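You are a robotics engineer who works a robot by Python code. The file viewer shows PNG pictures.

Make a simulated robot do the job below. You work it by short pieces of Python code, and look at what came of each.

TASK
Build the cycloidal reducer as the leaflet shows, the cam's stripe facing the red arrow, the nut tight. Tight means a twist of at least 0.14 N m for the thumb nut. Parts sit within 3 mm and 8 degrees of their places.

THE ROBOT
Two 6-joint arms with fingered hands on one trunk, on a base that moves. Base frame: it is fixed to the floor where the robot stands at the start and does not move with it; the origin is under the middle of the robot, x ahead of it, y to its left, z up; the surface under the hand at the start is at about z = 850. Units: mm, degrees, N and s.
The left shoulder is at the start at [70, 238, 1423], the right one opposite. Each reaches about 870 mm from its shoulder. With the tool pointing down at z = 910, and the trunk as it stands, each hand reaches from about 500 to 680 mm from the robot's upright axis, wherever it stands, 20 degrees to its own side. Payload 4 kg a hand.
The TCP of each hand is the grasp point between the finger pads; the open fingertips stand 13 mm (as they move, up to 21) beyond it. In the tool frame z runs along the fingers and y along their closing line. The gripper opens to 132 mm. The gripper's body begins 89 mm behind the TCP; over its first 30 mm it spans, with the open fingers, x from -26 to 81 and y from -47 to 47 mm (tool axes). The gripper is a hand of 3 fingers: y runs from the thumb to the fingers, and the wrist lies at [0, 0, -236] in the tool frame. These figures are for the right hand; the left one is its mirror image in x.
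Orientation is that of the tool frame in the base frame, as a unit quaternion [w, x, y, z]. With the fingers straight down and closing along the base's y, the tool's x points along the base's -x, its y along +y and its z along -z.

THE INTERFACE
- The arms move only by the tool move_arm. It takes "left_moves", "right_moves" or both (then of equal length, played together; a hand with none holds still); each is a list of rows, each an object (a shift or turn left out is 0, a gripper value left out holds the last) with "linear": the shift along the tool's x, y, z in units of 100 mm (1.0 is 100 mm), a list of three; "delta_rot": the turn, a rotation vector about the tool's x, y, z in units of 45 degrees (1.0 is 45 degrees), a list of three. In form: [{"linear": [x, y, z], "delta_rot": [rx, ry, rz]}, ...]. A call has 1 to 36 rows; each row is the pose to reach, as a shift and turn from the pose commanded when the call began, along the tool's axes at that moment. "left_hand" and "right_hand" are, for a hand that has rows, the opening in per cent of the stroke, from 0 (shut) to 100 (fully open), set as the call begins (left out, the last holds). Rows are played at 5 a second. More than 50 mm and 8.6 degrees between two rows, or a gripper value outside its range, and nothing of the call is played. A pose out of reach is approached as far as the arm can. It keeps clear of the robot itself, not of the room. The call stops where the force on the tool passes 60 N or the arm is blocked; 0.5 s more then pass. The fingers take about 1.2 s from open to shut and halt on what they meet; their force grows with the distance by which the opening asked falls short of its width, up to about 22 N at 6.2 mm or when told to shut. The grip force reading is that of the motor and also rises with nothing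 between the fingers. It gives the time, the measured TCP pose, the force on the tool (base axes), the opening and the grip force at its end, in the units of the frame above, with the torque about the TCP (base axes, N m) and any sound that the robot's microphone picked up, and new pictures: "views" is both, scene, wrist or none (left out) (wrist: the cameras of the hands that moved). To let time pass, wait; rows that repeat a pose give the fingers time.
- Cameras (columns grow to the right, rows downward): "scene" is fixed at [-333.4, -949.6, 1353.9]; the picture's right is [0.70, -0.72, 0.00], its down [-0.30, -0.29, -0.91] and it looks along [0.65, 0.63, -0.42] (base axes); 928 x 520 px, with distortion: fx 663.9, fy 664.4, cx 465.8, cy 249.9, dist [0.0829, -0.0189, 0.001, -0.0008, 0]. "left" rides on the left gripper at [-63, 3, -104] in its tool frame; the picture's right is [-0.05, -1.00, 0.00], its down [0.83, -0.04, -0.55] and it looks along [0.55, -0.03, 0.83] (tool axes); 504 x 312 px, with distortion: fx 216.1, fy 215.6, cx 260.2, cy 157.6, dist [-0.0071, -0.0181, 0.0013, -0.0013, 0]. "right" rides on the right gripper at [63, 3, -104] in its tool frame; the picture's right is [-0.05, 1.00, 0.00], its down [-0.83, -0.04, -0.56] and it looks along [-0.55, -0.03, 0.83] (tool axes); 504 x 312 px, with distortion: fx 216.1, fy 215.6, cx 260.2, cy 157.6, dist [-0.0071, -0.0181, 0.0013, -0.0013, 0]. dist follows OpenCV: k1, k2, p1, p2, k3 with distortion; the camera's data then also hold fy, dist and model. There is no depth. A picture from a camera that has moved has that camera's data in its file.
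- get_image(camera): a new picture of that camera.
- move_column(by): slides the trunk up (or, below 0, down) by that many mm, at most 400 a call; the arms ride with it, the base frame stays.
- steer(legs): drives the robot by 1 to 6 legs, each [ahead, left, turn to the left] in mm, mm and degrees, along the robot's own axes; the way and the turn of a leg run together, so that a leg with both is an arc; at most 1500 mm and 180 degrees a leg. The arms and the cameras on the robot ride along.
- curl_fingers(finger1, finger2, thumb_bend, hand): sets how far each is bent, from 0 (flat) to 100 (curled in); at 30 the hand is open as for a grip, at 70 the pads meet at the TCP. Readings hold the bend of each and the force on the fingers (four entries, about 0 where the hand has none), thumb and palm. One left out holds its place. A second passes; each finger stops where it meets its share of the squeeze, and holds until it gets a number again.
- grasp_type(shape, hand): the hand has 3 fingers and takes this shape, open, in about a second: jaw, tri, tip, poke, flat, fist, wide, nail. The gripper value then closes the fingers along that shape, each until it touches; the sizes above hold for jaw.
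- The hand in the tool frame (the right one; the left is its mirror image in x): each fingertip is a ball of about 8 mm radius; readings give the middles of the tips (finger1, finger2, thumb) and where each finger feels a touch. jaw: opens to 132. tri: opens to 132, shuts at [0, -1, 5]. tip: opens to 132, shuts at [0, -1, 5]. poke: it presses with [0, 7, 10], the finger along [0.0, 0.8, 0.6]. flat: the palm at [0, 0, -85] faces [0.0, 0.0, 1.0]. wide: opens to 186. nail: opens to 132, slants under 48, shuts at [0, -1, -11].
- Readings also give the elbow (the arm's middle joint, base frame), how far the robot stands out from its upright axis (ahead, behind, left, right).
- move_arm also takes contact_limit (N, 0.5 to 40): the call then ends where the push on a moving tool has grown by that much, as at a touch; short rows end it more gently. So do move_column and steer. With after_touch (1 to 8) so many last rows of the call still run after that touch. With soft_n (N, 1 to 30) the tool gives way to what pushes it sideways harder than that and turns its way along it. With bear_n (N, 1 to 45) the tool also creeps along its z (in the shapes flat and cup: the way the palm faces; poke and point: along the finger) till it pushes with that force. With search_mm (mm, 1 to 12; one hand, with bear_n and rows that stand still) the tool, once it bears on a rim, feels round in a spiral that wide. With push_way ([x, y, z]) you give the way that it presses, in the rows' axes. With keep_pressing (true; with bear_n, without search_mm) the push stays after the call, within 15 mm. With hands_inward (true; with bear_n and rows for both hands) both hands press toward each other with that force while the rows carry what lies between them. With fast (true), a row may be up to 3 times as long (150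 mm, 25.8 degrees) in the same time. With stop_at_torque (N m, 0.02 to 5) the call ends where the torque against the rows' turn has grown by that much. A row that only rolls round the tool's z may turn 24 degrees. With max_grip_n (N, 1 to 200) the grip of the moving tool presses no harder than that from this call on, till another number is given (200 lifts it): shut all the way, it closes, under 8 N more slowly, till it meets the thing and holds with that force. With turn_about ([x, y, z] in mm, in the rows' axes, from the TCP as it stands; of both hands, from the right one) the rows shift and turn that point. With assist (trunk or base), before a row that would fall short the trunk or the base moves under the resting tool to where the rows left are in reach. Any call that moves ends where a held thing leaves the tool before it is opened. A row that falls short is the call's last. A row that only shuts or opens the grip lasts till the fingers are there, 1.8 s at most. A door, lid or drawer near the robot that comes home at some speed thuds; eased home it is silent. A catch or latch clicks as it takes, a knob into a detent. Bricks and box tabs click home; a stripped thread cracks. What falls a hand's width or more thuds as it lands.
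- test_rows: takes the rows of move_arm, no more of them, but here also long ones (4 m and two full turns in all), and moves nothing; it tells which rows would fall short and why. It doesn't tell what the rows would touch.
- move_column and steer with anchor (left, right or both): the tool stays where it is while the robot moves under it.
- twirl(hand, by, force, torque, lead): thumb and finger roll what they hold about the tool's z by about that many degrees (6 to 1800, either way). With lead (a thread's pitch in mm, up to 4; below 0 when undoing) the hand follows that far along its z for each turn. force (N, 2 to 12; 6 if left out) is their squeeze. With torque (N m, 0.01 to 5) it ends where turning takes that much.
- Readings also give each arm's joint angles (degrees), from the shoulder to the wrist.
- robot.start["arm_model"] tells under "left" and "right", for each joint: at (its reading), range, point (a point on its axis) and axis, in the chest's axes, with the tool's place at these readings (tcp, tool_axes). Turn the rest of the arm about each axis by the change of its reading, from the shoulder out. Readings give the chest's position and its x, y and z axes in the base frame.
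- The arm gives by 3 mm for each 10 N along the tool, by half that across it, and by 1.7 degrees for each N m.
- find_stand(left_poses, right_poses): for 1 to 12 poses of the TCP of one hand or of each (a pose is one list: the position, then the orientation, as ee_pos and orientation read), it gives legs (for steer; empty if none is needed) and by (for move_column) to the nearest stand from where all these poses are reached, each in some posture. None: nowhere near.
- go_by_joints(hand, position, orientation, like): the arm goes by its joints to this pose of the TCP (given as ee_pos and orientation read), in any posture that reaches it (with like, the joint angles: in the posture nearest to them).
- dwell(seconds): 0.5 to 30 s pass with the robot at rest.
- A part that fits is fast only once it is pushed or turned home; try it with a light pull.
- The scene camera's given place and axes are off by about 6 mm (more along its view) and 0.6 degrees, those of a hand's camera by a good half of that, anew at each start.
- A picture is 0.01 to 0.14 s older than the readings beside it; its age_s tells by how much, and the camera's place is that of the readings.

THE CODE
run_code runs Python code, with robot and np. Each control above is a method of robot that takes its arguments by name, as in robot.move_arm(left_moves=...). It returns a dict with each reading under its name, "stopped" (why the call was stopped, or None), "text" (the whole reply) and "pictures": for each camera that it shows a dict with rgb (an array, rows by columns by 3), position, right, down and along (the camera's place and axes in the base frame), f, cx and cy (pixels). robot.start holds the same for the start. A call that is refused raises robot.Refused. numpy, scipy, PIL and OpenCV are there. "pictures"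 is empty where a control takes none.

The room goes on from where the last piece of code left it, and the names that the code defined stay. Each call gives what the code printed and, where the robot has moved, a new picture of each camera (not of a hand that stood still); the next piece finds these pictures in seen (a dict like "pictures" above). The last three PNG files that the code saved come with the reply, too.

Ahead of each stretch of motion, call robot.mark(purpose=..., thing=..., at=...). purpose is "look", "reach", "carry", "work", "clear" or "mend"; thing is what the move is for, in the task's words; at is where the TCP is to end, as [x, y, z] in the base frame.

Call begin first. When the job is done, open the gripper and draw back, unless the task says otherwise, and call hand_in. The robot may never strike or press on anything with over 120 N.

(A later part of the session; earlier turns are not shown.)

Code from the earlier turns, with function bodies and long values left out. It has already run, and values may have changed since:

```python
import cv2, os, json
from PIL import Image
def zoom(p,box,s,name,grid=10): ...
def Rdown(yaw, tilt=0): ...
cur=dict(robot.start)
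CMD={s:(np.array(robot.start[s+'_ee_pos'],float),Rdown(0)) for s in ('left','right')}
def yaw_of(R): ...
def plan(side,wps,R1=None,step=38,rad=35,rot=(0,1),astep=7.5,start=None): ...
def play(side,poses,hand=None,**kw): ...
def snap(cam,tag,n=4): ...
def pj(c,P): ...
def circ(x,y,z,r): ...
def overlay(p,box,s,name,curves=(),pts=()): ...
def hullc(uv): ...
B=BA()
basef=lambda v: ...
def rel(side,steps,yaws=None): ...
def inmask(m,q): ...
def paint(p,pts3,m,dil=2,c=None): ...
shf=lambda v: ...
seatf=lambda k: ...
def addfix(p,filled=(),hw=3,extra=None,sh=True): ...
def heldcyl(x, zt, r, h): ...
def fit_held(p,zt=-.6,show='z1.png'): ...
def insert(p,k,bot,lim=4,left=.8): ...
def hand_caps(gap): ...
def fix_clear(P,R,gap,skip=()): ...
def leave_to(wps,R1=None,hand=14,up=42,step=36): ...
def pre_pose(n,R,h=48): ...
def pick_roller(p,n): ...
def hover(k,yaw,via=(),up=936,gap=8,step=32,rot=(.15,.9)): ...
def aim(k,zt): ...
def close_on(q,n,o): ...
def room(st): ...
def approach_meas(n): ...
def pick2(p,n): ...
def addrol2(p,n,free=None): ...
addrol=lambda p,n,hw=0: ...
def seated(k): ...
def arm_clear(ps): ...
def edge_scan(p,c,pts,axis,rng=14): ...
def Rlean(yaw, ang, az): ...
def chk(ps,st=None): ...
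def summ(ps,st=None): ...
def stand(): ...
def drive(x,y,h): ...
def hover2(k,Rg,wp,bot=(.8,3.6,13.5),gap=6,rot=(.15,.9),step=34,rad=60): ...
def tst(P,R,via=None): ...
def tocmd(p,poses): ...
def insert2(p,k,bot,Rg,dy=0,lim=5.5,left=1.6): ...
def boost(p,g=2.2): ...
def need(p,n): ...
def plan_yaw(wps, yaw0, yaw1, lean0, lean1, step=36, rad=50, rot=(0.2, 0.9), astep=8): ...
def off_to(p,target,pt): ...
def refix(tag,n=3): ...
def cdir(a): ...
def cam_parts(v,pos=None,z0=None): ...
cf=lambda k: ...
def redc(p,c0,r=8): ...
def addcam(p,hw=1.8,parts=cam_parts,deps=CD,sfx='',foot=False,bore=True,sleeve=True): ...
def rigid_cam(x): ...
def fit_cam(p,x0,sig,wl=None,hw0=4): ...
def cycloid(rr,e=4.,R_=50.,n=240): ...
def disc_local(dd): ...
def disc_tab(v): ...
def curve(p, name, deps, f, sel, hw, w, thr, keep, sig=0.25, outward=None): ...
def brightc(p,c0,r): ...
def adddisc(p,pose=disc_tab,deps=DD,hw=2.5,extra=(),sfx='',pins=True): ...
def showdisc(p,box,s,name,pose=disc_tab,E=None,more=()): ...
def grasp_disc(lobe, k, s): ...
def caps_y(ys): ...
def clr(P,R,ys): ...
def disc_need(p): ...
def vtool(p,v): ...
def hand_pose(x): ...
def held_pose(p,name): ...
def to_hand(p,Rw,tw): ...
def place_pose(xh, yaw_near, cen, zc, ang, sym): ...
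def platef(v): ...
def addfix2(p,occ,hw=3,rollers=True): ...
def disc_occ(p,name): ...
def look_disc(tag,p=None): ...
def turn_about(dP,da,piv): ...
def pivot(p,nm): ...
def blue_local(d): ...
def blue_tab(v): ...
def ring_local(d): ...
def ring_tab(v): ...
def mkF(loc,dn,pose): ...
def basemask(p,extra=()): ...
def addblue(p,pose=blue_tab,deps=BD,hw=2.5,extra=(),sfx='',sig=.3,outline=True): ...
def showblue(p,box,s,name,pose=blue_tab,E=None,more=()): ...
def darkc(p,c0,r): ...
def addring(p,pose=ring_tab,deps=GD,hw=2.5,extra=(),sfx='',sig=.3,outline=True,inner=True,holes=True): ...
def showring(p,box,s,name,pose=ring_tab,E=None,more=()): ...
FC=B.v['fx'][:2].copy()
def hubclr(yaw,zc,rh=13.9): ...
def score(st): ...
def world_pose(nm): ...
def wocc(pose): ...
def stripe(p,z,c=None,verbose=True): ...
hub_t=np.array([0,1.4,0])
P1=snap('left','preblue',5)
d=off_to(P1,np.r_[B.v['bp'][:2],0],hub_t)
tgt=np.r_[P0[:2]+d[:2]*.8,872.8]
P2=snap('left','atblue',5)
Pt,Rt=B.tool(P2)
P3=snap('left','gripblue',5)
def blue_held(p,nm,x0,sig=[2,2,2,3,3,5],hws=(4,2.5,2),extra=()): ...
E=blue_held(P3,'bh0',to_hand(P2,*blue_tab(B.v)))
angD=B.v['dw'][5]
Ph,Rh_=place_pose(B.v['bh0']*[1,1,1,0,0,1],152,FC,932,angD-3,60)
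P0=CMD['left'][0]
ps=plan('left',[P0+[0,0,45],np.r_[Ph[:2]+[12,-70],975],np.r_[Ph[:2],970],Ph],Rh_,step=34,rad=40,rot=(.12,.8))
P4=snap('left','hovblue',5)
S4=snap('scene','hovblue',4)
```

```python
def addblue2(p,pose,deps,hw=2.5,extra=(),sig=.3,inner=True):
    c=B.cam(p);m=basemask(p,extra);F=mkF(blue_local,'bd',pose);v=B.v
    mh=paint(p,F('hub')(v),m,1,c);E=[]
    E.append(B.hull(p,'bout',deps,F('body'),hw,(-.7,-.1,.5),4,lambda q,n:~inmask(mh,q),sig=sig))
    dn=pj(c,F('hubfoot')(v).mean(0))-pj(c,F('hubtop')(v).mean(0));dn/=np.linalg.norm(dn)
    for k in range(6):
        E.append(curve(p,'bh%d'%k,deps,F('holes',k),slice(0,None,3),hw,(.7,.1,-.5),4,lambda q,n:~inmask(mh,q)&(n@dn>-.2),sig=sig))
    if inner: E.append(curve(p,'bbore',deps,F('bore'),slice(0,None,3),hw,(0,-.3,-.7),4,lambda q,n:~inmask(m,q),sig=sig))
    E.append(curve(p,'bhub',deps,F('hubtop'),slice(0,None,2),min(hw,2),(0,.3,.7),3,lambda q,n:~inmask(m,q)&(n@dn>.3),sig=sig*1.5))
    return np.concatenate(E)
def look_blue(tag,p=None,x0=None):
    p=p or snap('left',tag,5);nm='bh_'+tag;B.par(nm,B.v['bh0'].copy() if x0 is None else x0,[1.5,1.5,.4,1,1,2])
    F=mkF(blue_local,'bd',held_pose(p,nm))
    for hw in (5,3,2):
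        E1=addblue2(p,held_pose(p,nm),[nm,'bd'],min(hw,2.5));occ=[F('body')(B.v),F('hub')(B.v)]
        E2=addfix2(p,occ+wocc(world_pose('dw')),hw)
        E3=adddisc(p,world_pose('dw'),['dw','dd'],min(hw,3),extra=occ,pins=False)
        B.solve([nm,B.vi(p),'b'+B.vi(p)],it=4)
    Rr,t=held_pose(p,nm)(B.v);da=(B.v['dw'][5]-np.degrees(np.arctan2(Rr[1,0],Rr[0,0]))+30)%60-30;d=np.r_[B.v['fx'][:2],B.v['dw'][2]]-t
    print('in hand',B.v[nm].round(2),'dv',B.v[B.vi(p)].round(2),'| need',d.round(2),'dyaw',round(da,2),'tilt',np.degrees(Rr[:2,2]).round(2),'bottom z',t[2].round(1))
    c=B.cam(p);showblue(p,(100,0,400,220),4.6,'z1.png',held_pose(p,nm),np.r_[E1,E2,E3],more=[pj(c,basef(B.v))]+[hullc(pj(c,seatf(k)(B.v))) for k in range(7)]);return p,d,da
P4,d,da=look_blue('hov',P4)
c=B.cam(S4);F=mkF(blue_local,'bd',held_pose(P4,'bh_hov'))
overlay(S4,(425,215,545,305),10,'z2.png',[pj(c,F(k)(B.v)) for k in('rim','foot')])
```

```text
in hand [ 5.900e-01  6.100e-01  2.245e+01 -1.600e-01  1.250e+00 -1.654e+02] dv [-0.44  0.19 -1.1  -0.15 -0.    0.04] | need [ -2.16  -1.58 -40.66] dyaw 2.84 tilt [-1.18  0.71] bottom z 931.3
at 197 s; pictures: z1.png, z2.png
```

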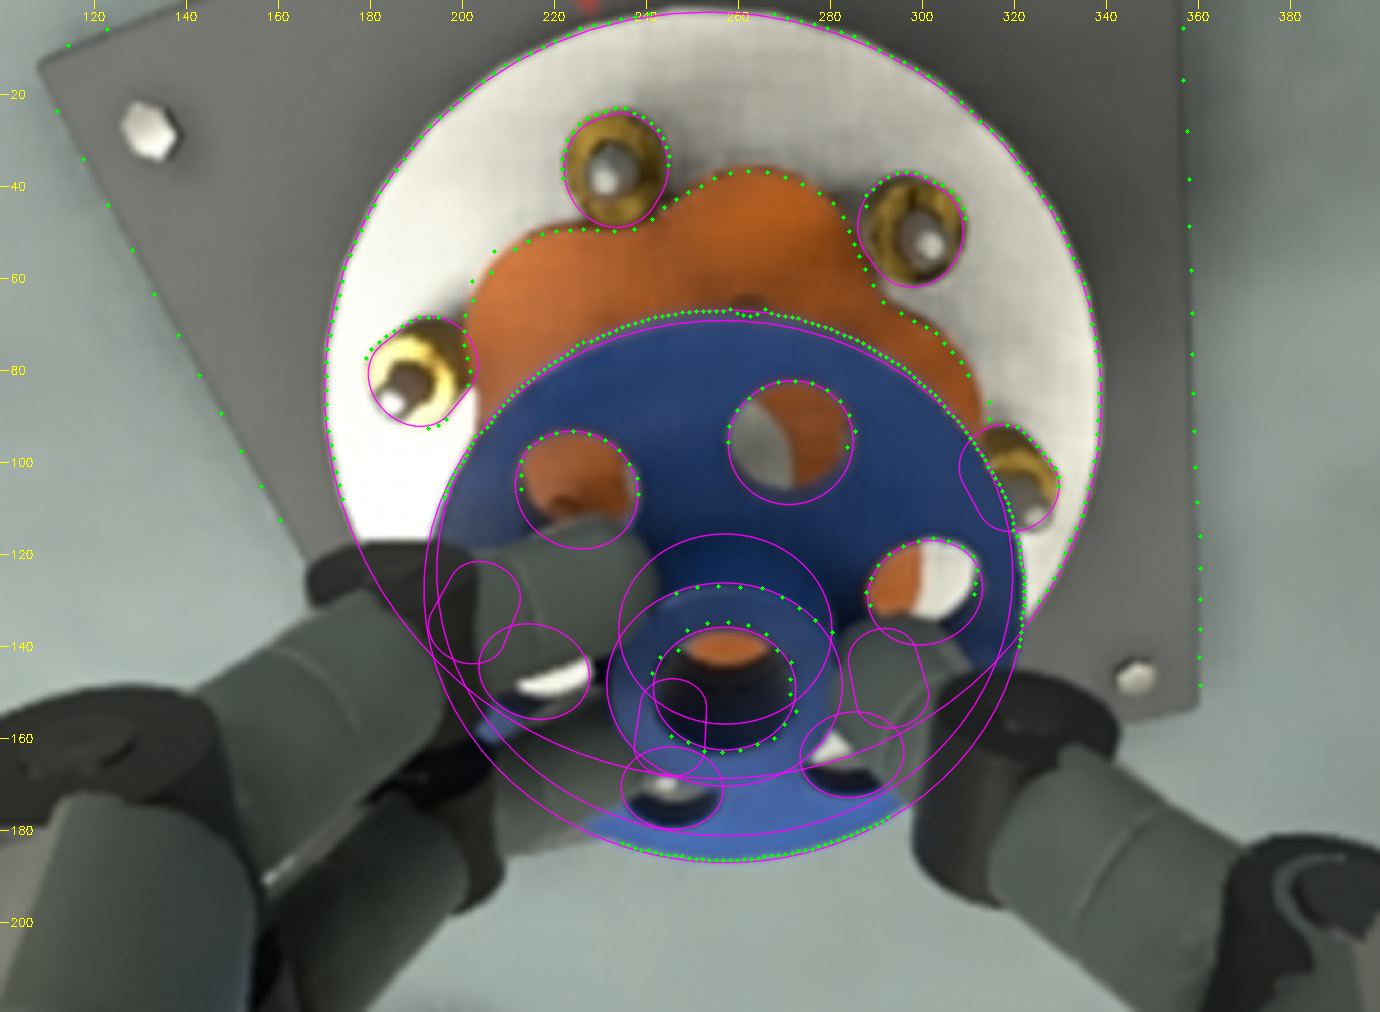

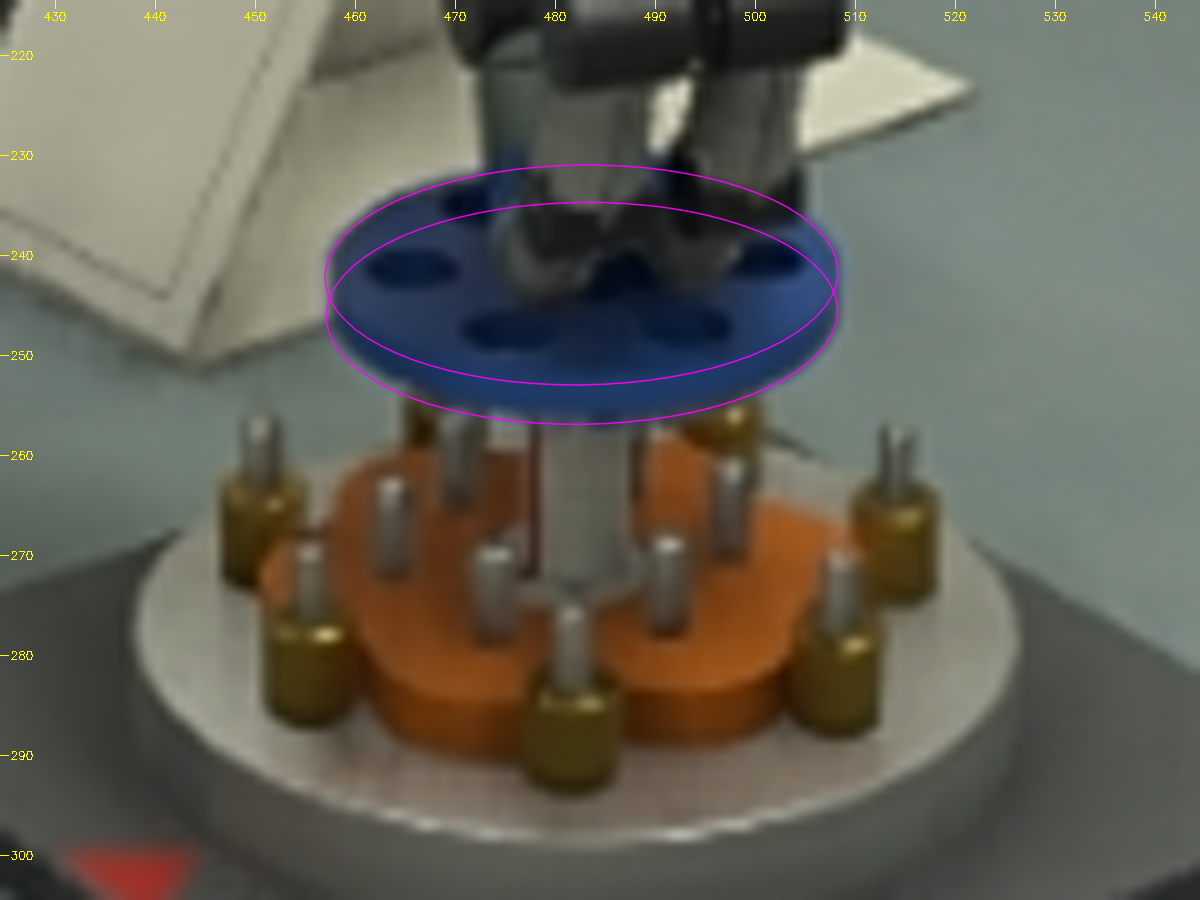

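```python
dd_=np.r_[d[:2]*.9,-12.2]
play('left',rel('left',[dd_*[.7,.7,.2],dd_*[1,1,.5],dd_*[1,1,.85],dd_]))
P5,d,da=look_blue('b5',x0=(B.v['bh0']+B.v['bh_hov'])/2)
```

```text
t=198.3 left pos [ 324.4 -339.9  943.8] cmd [ 322.3 -338.2  941.7] yaw 152.8 tilt [0.1 0.2] F [-0.1, -0.1, -0.1] T [-0.02, 0.01, -0.03] gap 21.6 gf 6.1 ff [2.8, 3.5, 0.0, 0.0, 6.0, 0.0] stop None
  | left joints allow a turn about the tool's z of: [170.0, -170.0]
in hand [   0.46    0.46   22.23    0.69    0.5  -165.49] dv [ 0.45  0.79 -0.89 -0.1  -0.02 -0.  ] | need [ -2.06   1.83 -29.93] dyaw 2.79 tilt [-0.89 -0.46] bottom z 920.6
at 198 s; pictures: scene, left, z1.png
```

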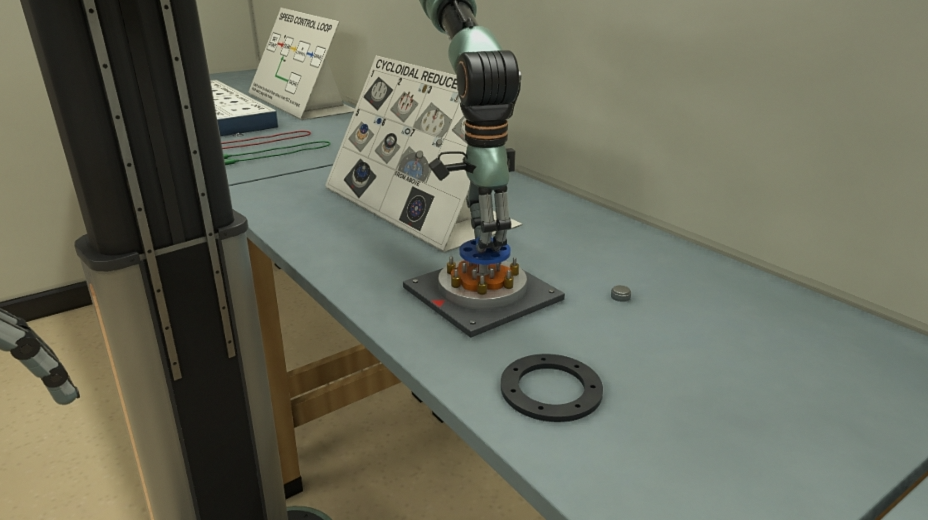

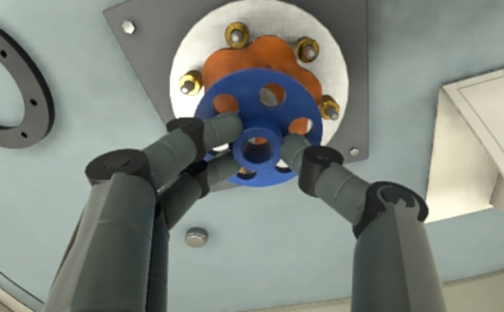

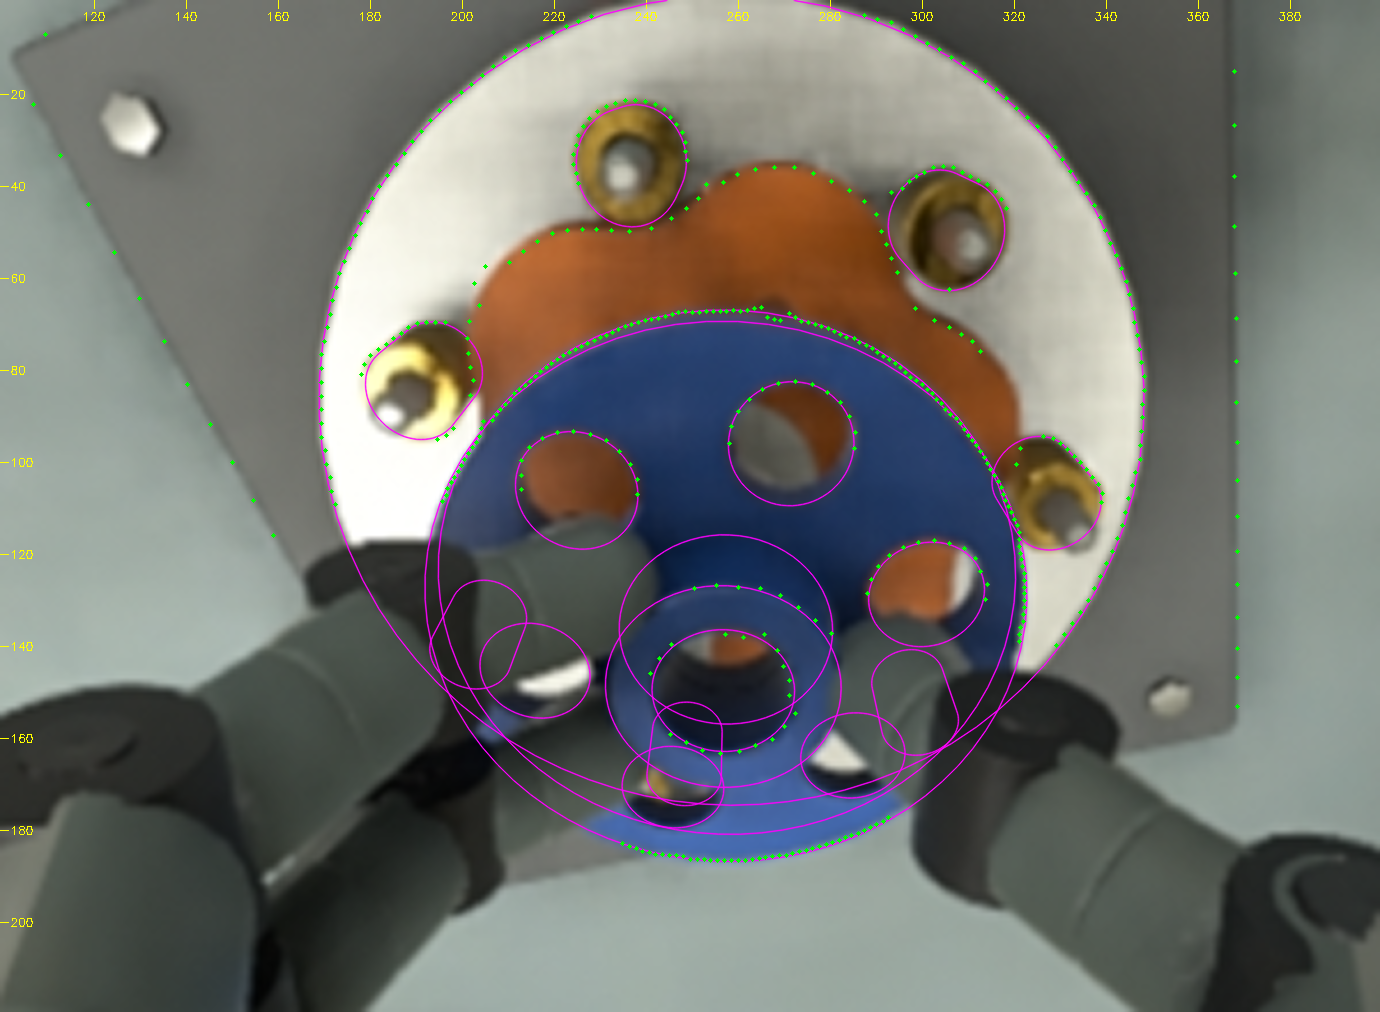

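```python
dd_=np.r_[d[:2]*.85,-2.0]
play('left',rel('left',[dd_*[.6,.6,.4],dd_,dd_]))
P6,d,da=look_blue('b6',x0=B.v['bh_b5'])
```

```text
t=199.0 left pos [ 323.7 -336.6  941.5] cmd [ 320.6 -336.6  939.7] yaw 152.8 tilt [0.1 0.3] F [-0.3, -0.3, -0.2] T [0.0, -0.02, 0.01] gap 21.6 gf 6.6 ff [2.7, 3.6, 0.1, 0.0, 5.9, 0.0] stop None
  | left joints allow a turn about the tool's z of: [170.0, -170.0]
in hand [   0.61    0.51   22.38    0.28    0.95 -165.45] dv [ 0.41 -0.07 -0.43 -0.12 -0.06  0.03] | need [ -0.06   0.06 -27.47] dyaw 2.8 tilt [-1.14  0.02] bottom z 918.1
at 199 s; pictures: scene, z1.png
```

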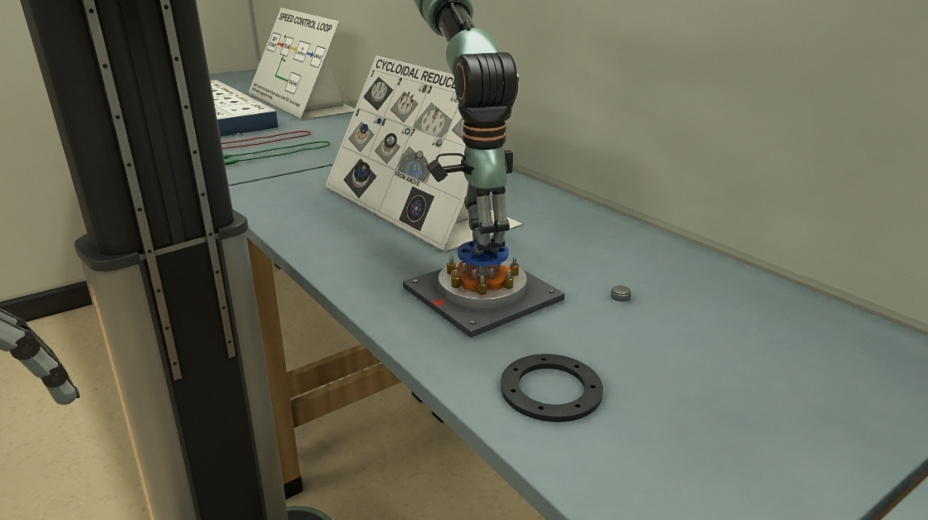

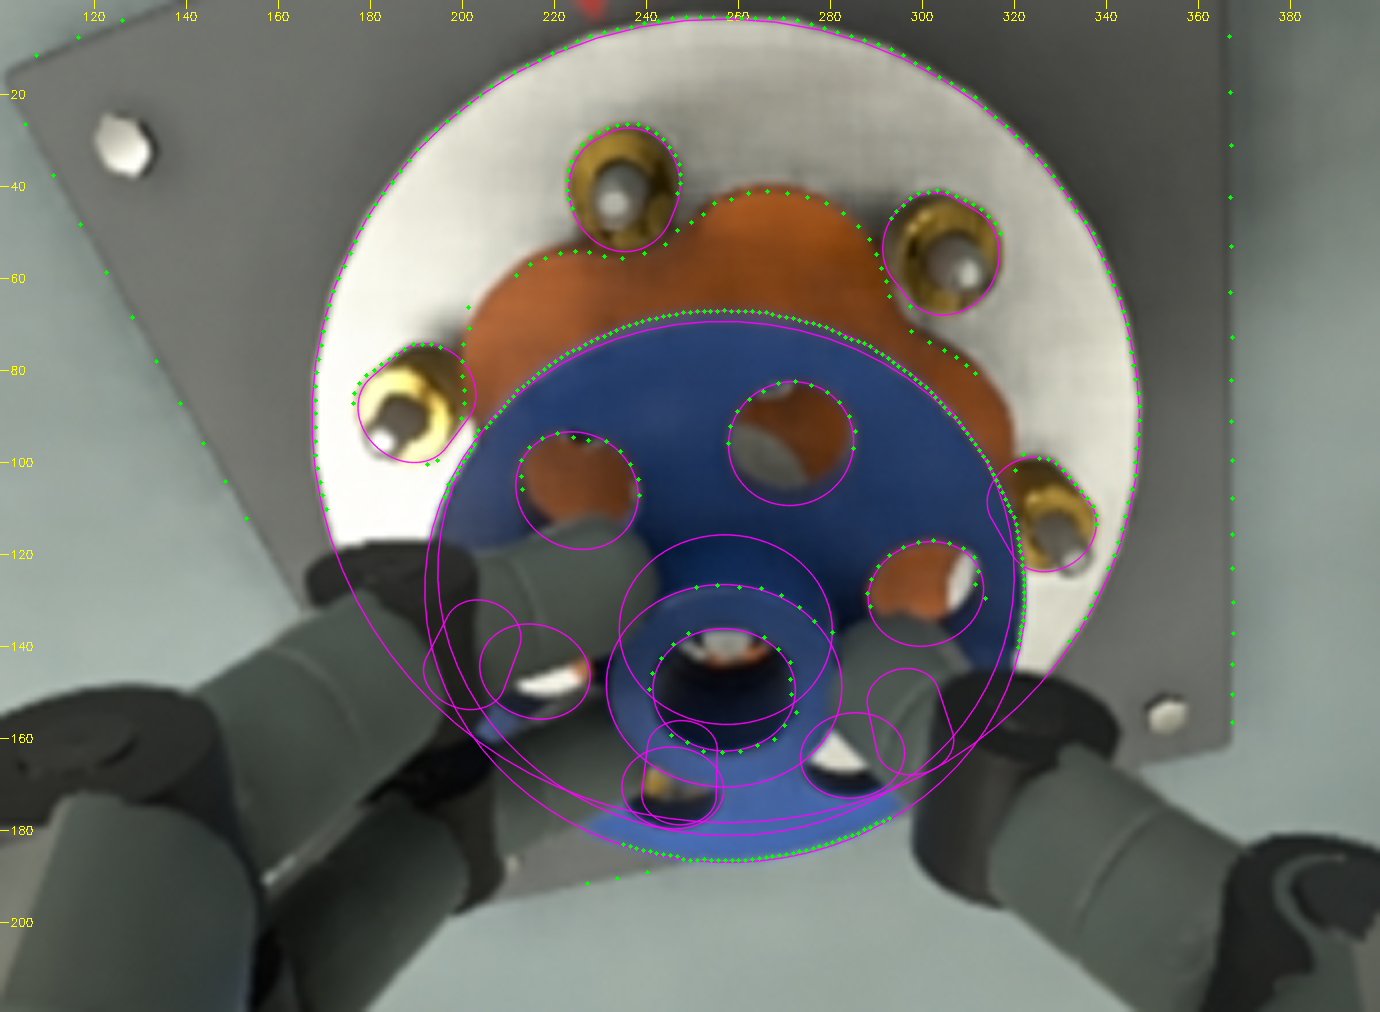

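```python
piv=pivot(P6,'bh_b6')*[1,1,0]
ps=[turn_about(np.array([0,0,-z]),a,piv) for z,a in((1.5,0),(3,0),(4.5,0),(6,.5),(7.5,1.3),(9,2.1),(10.5,2.8))]
play('left',ps,contact_limit=4)
P7,d,da=look_blue('b7',x0=B.v['bh_b6'])
```

```text
t=200.8 left pos [ 322.2 -338.1  931.5] cmd [ 320.5 -336.6  929.2] yaw 155.4 tilt [0.1 0.3] F [0.5, 0.6, 2.6] T [-0.01, -0.04, 0.0] gap 21.7 gf 6.2 ff [2.5, 4.1, 0.0, 0.0, 6.3, 0.0] stop None
  | left joints allow a turn about the tool's z of: [170.0, -170.0]
in hand [   1.58    0.6    21.97   -0.18    3.7  -165.21] dv [ 0.13  0.98 -0.4  -0.11 -0.04 -0.06] | need [-1.000e-02 -2.400e-01 -1.829e+01] dyaw 0.62 tilt [-3.33  1.5 ] bottom z 909.0
at 201 s; pictures: scene, left, z1.png
```

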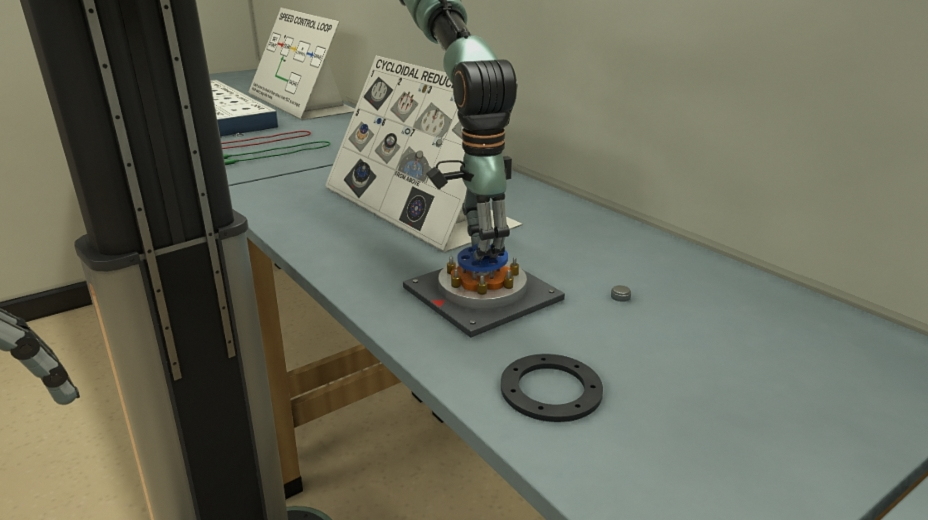

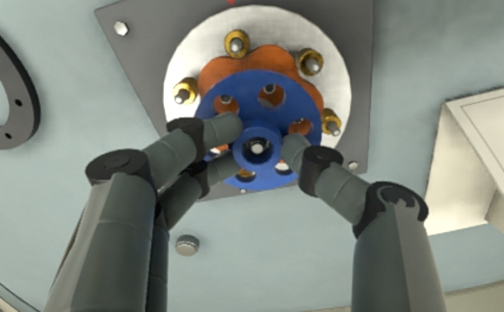

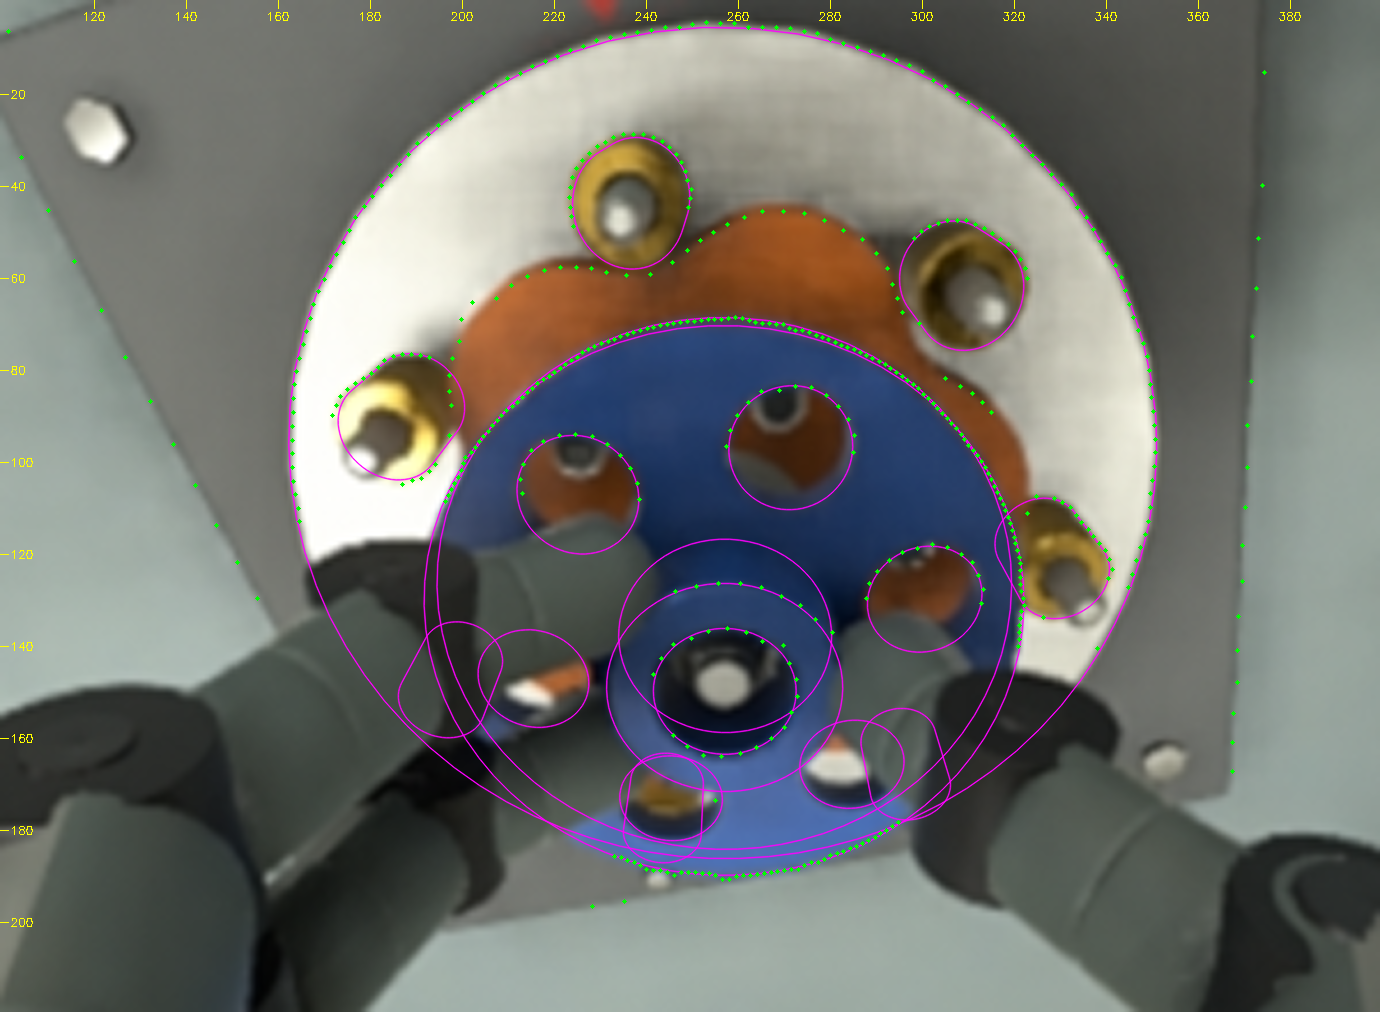

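```python
piv=pivot(P7,'bh_b7')*[1,1,0]
ps=[turn_about(np.array(v_),a,piv) for v_,a in(((.7,-.3,0),.3),((1.3,-.5,-.3),.6),((1.3,-.5,-1.5),.6),((1.3,-.5,-3),.6),((1.3,-.5,-4.5),.6))]
play('left',ps,contact_limit=3)
def look_blue(tag,p=None,x0=None):
    p=p or snap('left',tag,5);nm='bh_'+tag;B.par(nm,B.v['bh0'].copy() if x0 is None else x0,[1.5,1.5,.6,3,3,2])
    F=mkF(blue_local,'bd',held_pose(p,nm))
    for hw in (5,4,3,2):
        E1=addblue2(p,held_pose(p,nm),[nm,'bd'],min(hw,3.5));occ=[F('body')(B.v),F('hub')(B.v)]
        E2=addfix2(p,occ+wocc(world_pose('dw')),hw)
        B.solve([nm,B.vi(p),'b'+B.vi(p)],it=4)
    Rr,t=held_pose(p,nm)(B.v);da=(B.v['dw'][5]-np.degrees(np.arctan2(Rr[1,0],Rr[0,0]))+30)%60-30;d=np.r_[B.v['fx'][:2],B.v['dw'][2]]-t
    print('in hand',B.v[nm].round(2),'dv',B.v[B.vi(p)].round(2),'| need',d.round(2),'dyaw',round(da,2),'tilt',np.degrees(Rr[:2,2]).round(2),'bottom z',t[2].round(1),'tool',B.tool(p)[0].round(2))
    c=B.cam(p);Rd,td=world_pose('dw')(B.v);g=disc_local(B.v['dd'])
    showblue(p,(100,0,400,220),4.6,'z1.png',held_pose(p,nm),np.r_[E1,E2],more=[pj(c,basef(B.v))]+[pj(c,circ(*(x@Rd.T+td),3.4)) for x in g['pint']]);return p,d,da
P8,d,da=look_blue('b8',x0=B.v['bh_b7'])
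```

```text
t=202.7 left pos [ 324.1 -338.8  925.2] cmd [ 321.8 -337.1  924.7] yaw 155.9 tilt [0.1 0.3] F [-0.2, 0.0, -1.0] T [0.03, 0.02, 0.01] gap 20.4 gf 6.3 ff [3.0, 2.9, 0.0, 0.0, 5.7, 0.0] stop None
  | left joints allow a turn about the tool's z of: [170.0, -170.0]
in hand [ 2.8000e-01  3.2000e-01  2.2430e+01 -3.0000e-01  8.0000e-02 -1.6538e+02] dv [-0.59  0.68  0.49 -0.07 -0.    0.05] | need [ -0.6    0.29 -12.91] dyaw -0.2 tilt [-0.02  0.05] bottom z 903.6 tool [ 324.27 -337.68  926.01]
at 203 s; pictures: scene, left, z1.png
```

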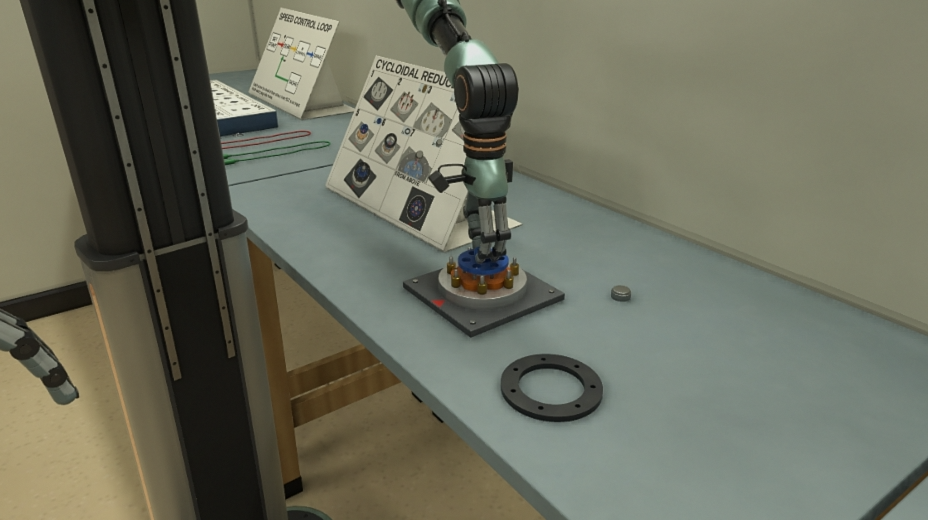

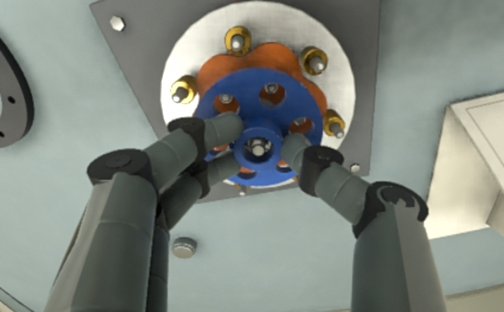

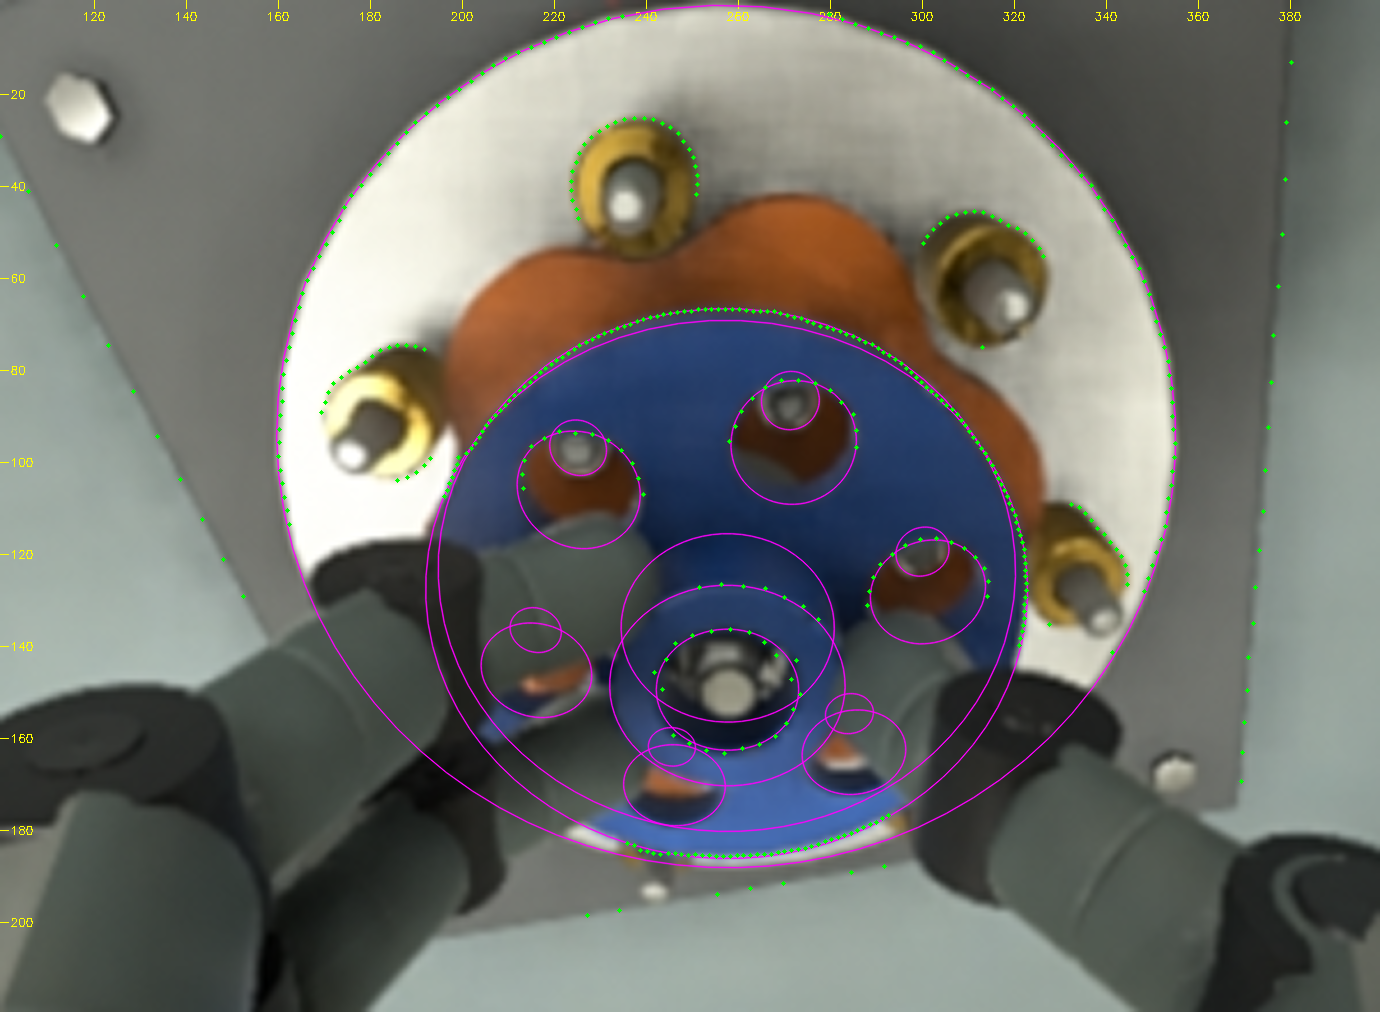

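```python
Pt,Rt=B.tool(P8);Rd,td=world_pose('dw')(B.v);PT=disc_local(B.v['dd'])['pint']@Rd.T+td
tips=np.array([[-12.3,16.7,5.3],[12.1,16.7,5.5],[0,-19.3,3.9]]);print(cur['left_fingertips'])
for dz in (9,10,11,12,12.9):
    row=[]
    for op in (0,2,4,6,8):
        W=(tips+np.array([[0,op,0],[0,op,0],[0,-op,0]]))@Rt.T+Pt+[-.4,.2,-dz]
        dd2=np.linalg.norm(W[:,None,:2]-PT[None,:,:2],axis=2);h=W[:,None,2]-PT[None,:,2]
        cl=np.minimum(np.hypot(np.maximum(dd2-3.4,0),np.maximum(h+1,0)),np.hypot(np.maximum(dd2-2.4,0),np.maximum(h,0))).min(1)-8
        row.append(cl.round(1).tolist())
    print(dz,row)
```

```text
[[-11.8, 16.2, 4.5], [12.1, 16.7, 5.7], [-0.1, -20.3, 3.8]]
9 [[1.3, 3.3, 3.6], [1.0, 2.2, 3.1], [1.1, 1.3, 2.8], [1.4, 0.7, 2.8], [2.0, 0.3, 3.1]]
10 [[0.5, 2.7, 2.9], [0.3, 1.5, 2.4], [0.3, 0.6, 2.1], [0.7, -0.0, 2.1], [1.4, -0.4, 2.4]]
11 [[-0.1, 2.2, 2.2], [-0.4, 1.0, 1.7], [-0.3, -0.0, 1.4], [0.1, -0.7, 1.4], [0.8, -1.1, 1.7]]
12 [[-0.7, 1.8, 1.6], [-1.0, 0.5, 1.0], [-0.9, -0.6, 0.7], [-0.5, -1.3, 0.7], [0.2, -1.7, 1.0]]
12.9 [[-1.2, 1.5, 1.1], [-1.5, 0.2, 0.5], [-1.4, -1.0, 0.1], [-1.0, -1.8, 0.1], [-0.2, -2.2, 0.5]]
at 203 s; pictures: none, as the robot has not moved
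```

```python
ps=rel('left',[(-.2*z/10,.1*z/10,-z) for z in (2,4,6,8,9.3,10)])
r=play('left',ps,contact_limit=3)
P9,d,da=look_blue('b9',x0=B.v['bh_b8'])
```

```text
t=204.4 left pos [ 324.3 -337.5  915.2] cmd [ 321.6 -337.   914.7] yaw 155.9 tilt [0.  0.2] F [-1.9, 0.1, 0.2] T [-0.01, 0.01, 0.02] gap 20.5 gf 6.5 ff [3.1, 3.4, 0.0, 0.1, 5.1, 0.0] stop None
  | left joints allow a turn about the tool's z of: [170.0, -170.0]
in hand [   0.61    0.34   23.52    0.26    1.13 -165.94] dv [-0.37  0.41  0.43 -0.06  0.01  0.05] | need [-1.2  -0.01 -0.74] dyaw -0.77 tilt [-1.15  0.  ] bottom z 891.4 tool [ 324.6  -337.23  914.93]
at 204 s; pictures: scene, left, z1.png
```

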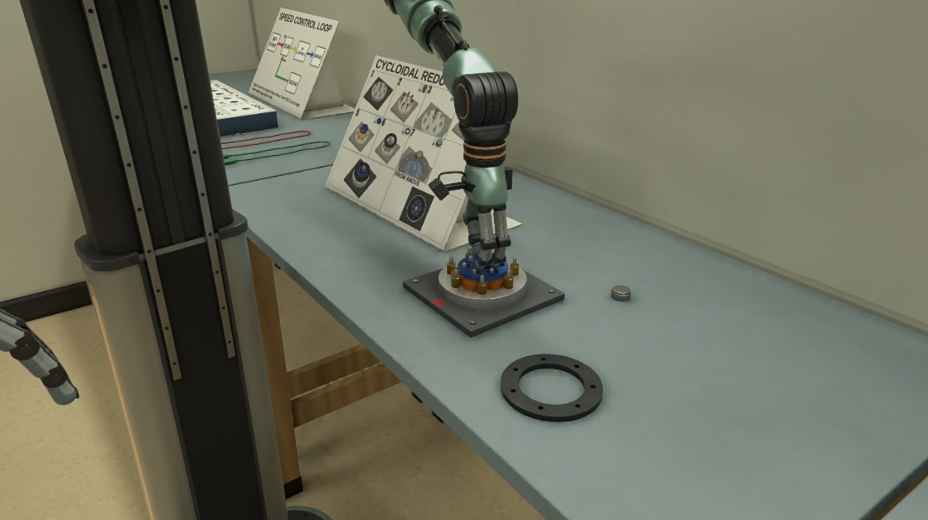

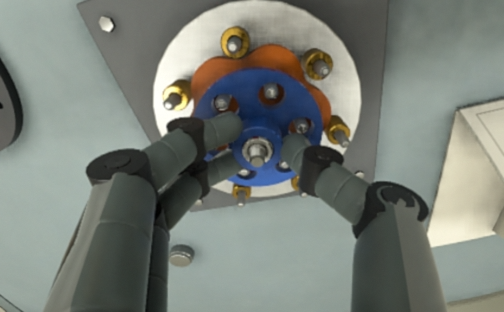

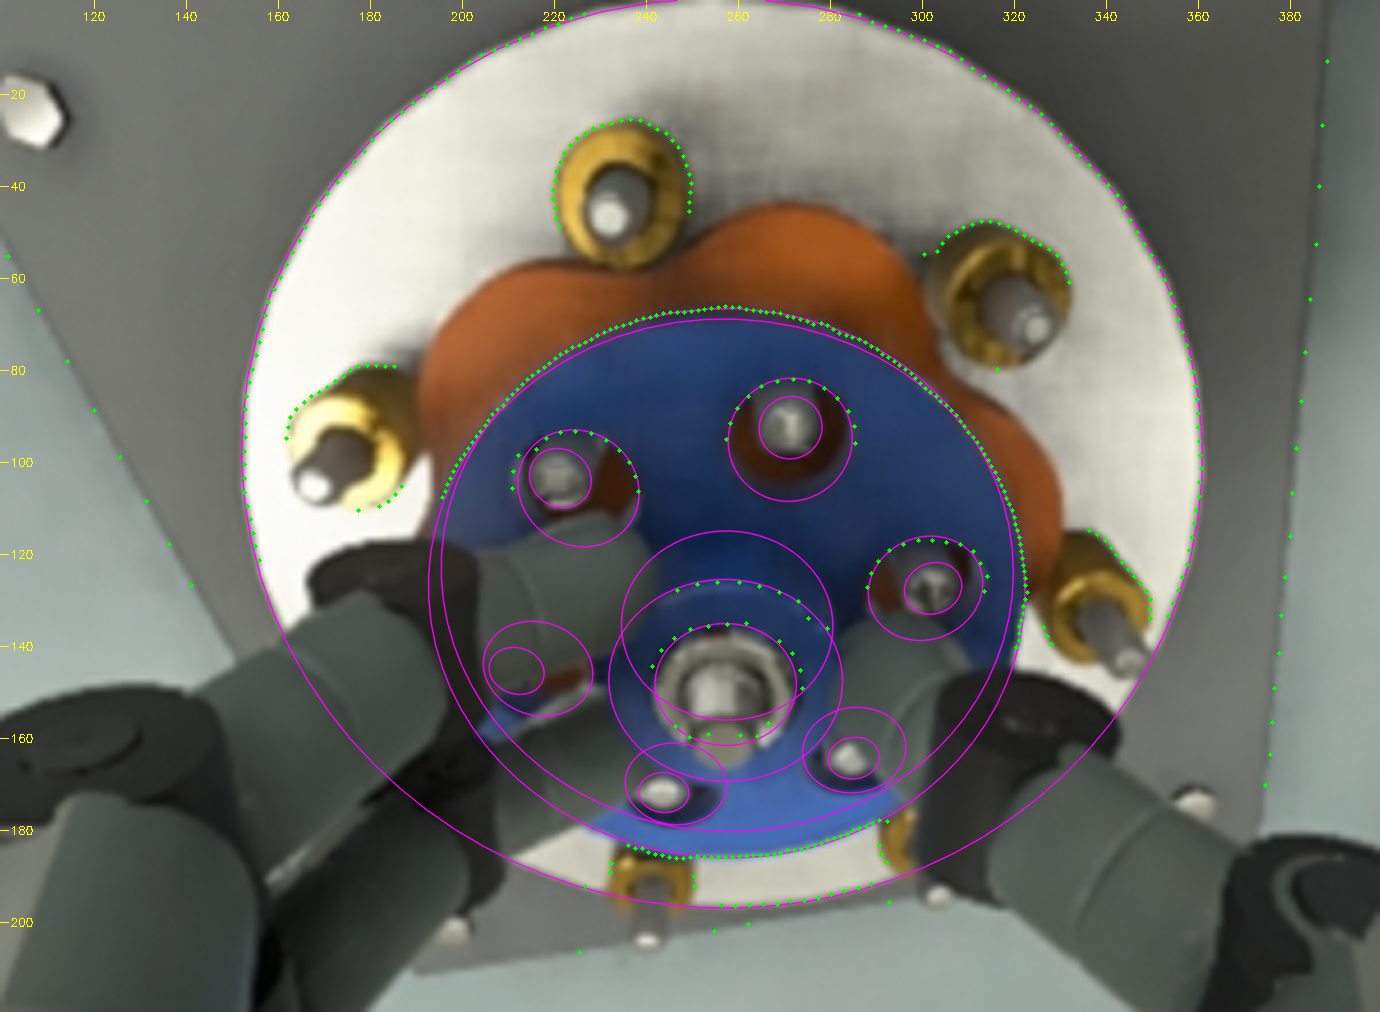

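```python
robot.mark(purpose='clear',thing='blue output plate',at=[321.6,-337,958])
ps=rel('left',[(0,0,z) for z in (0,.5,2,6,14,26,37,43)])
r=play('left',ps,hand=23)
PB=snap('left','blueset',6);SB=snap('scene','blueset',6)
zoom(boost(PB),(150,0,370,190),6,'z1.png');zoom(SB,(425,235,545,315),11,'z2.png')
```

```text
t=207.1 left pos [ 324.6 -336.9  957.5] cmd [ 321.6 -337.   957.7] yaw 156.5 tilt [0.2 0.4] F [1.2, -0.6, 0.3] T [0.0, 0.0, 0.03] gap 28.8 gf 0.0 ff [0.1, 0.0, 0.1, 0.1, 0.1, 0.0] stop None
  | left joints allow a turn about the tool's z of: [180.0, -160.0]
at 207 s; pictures: scene, left, z1.png, z2.png
```

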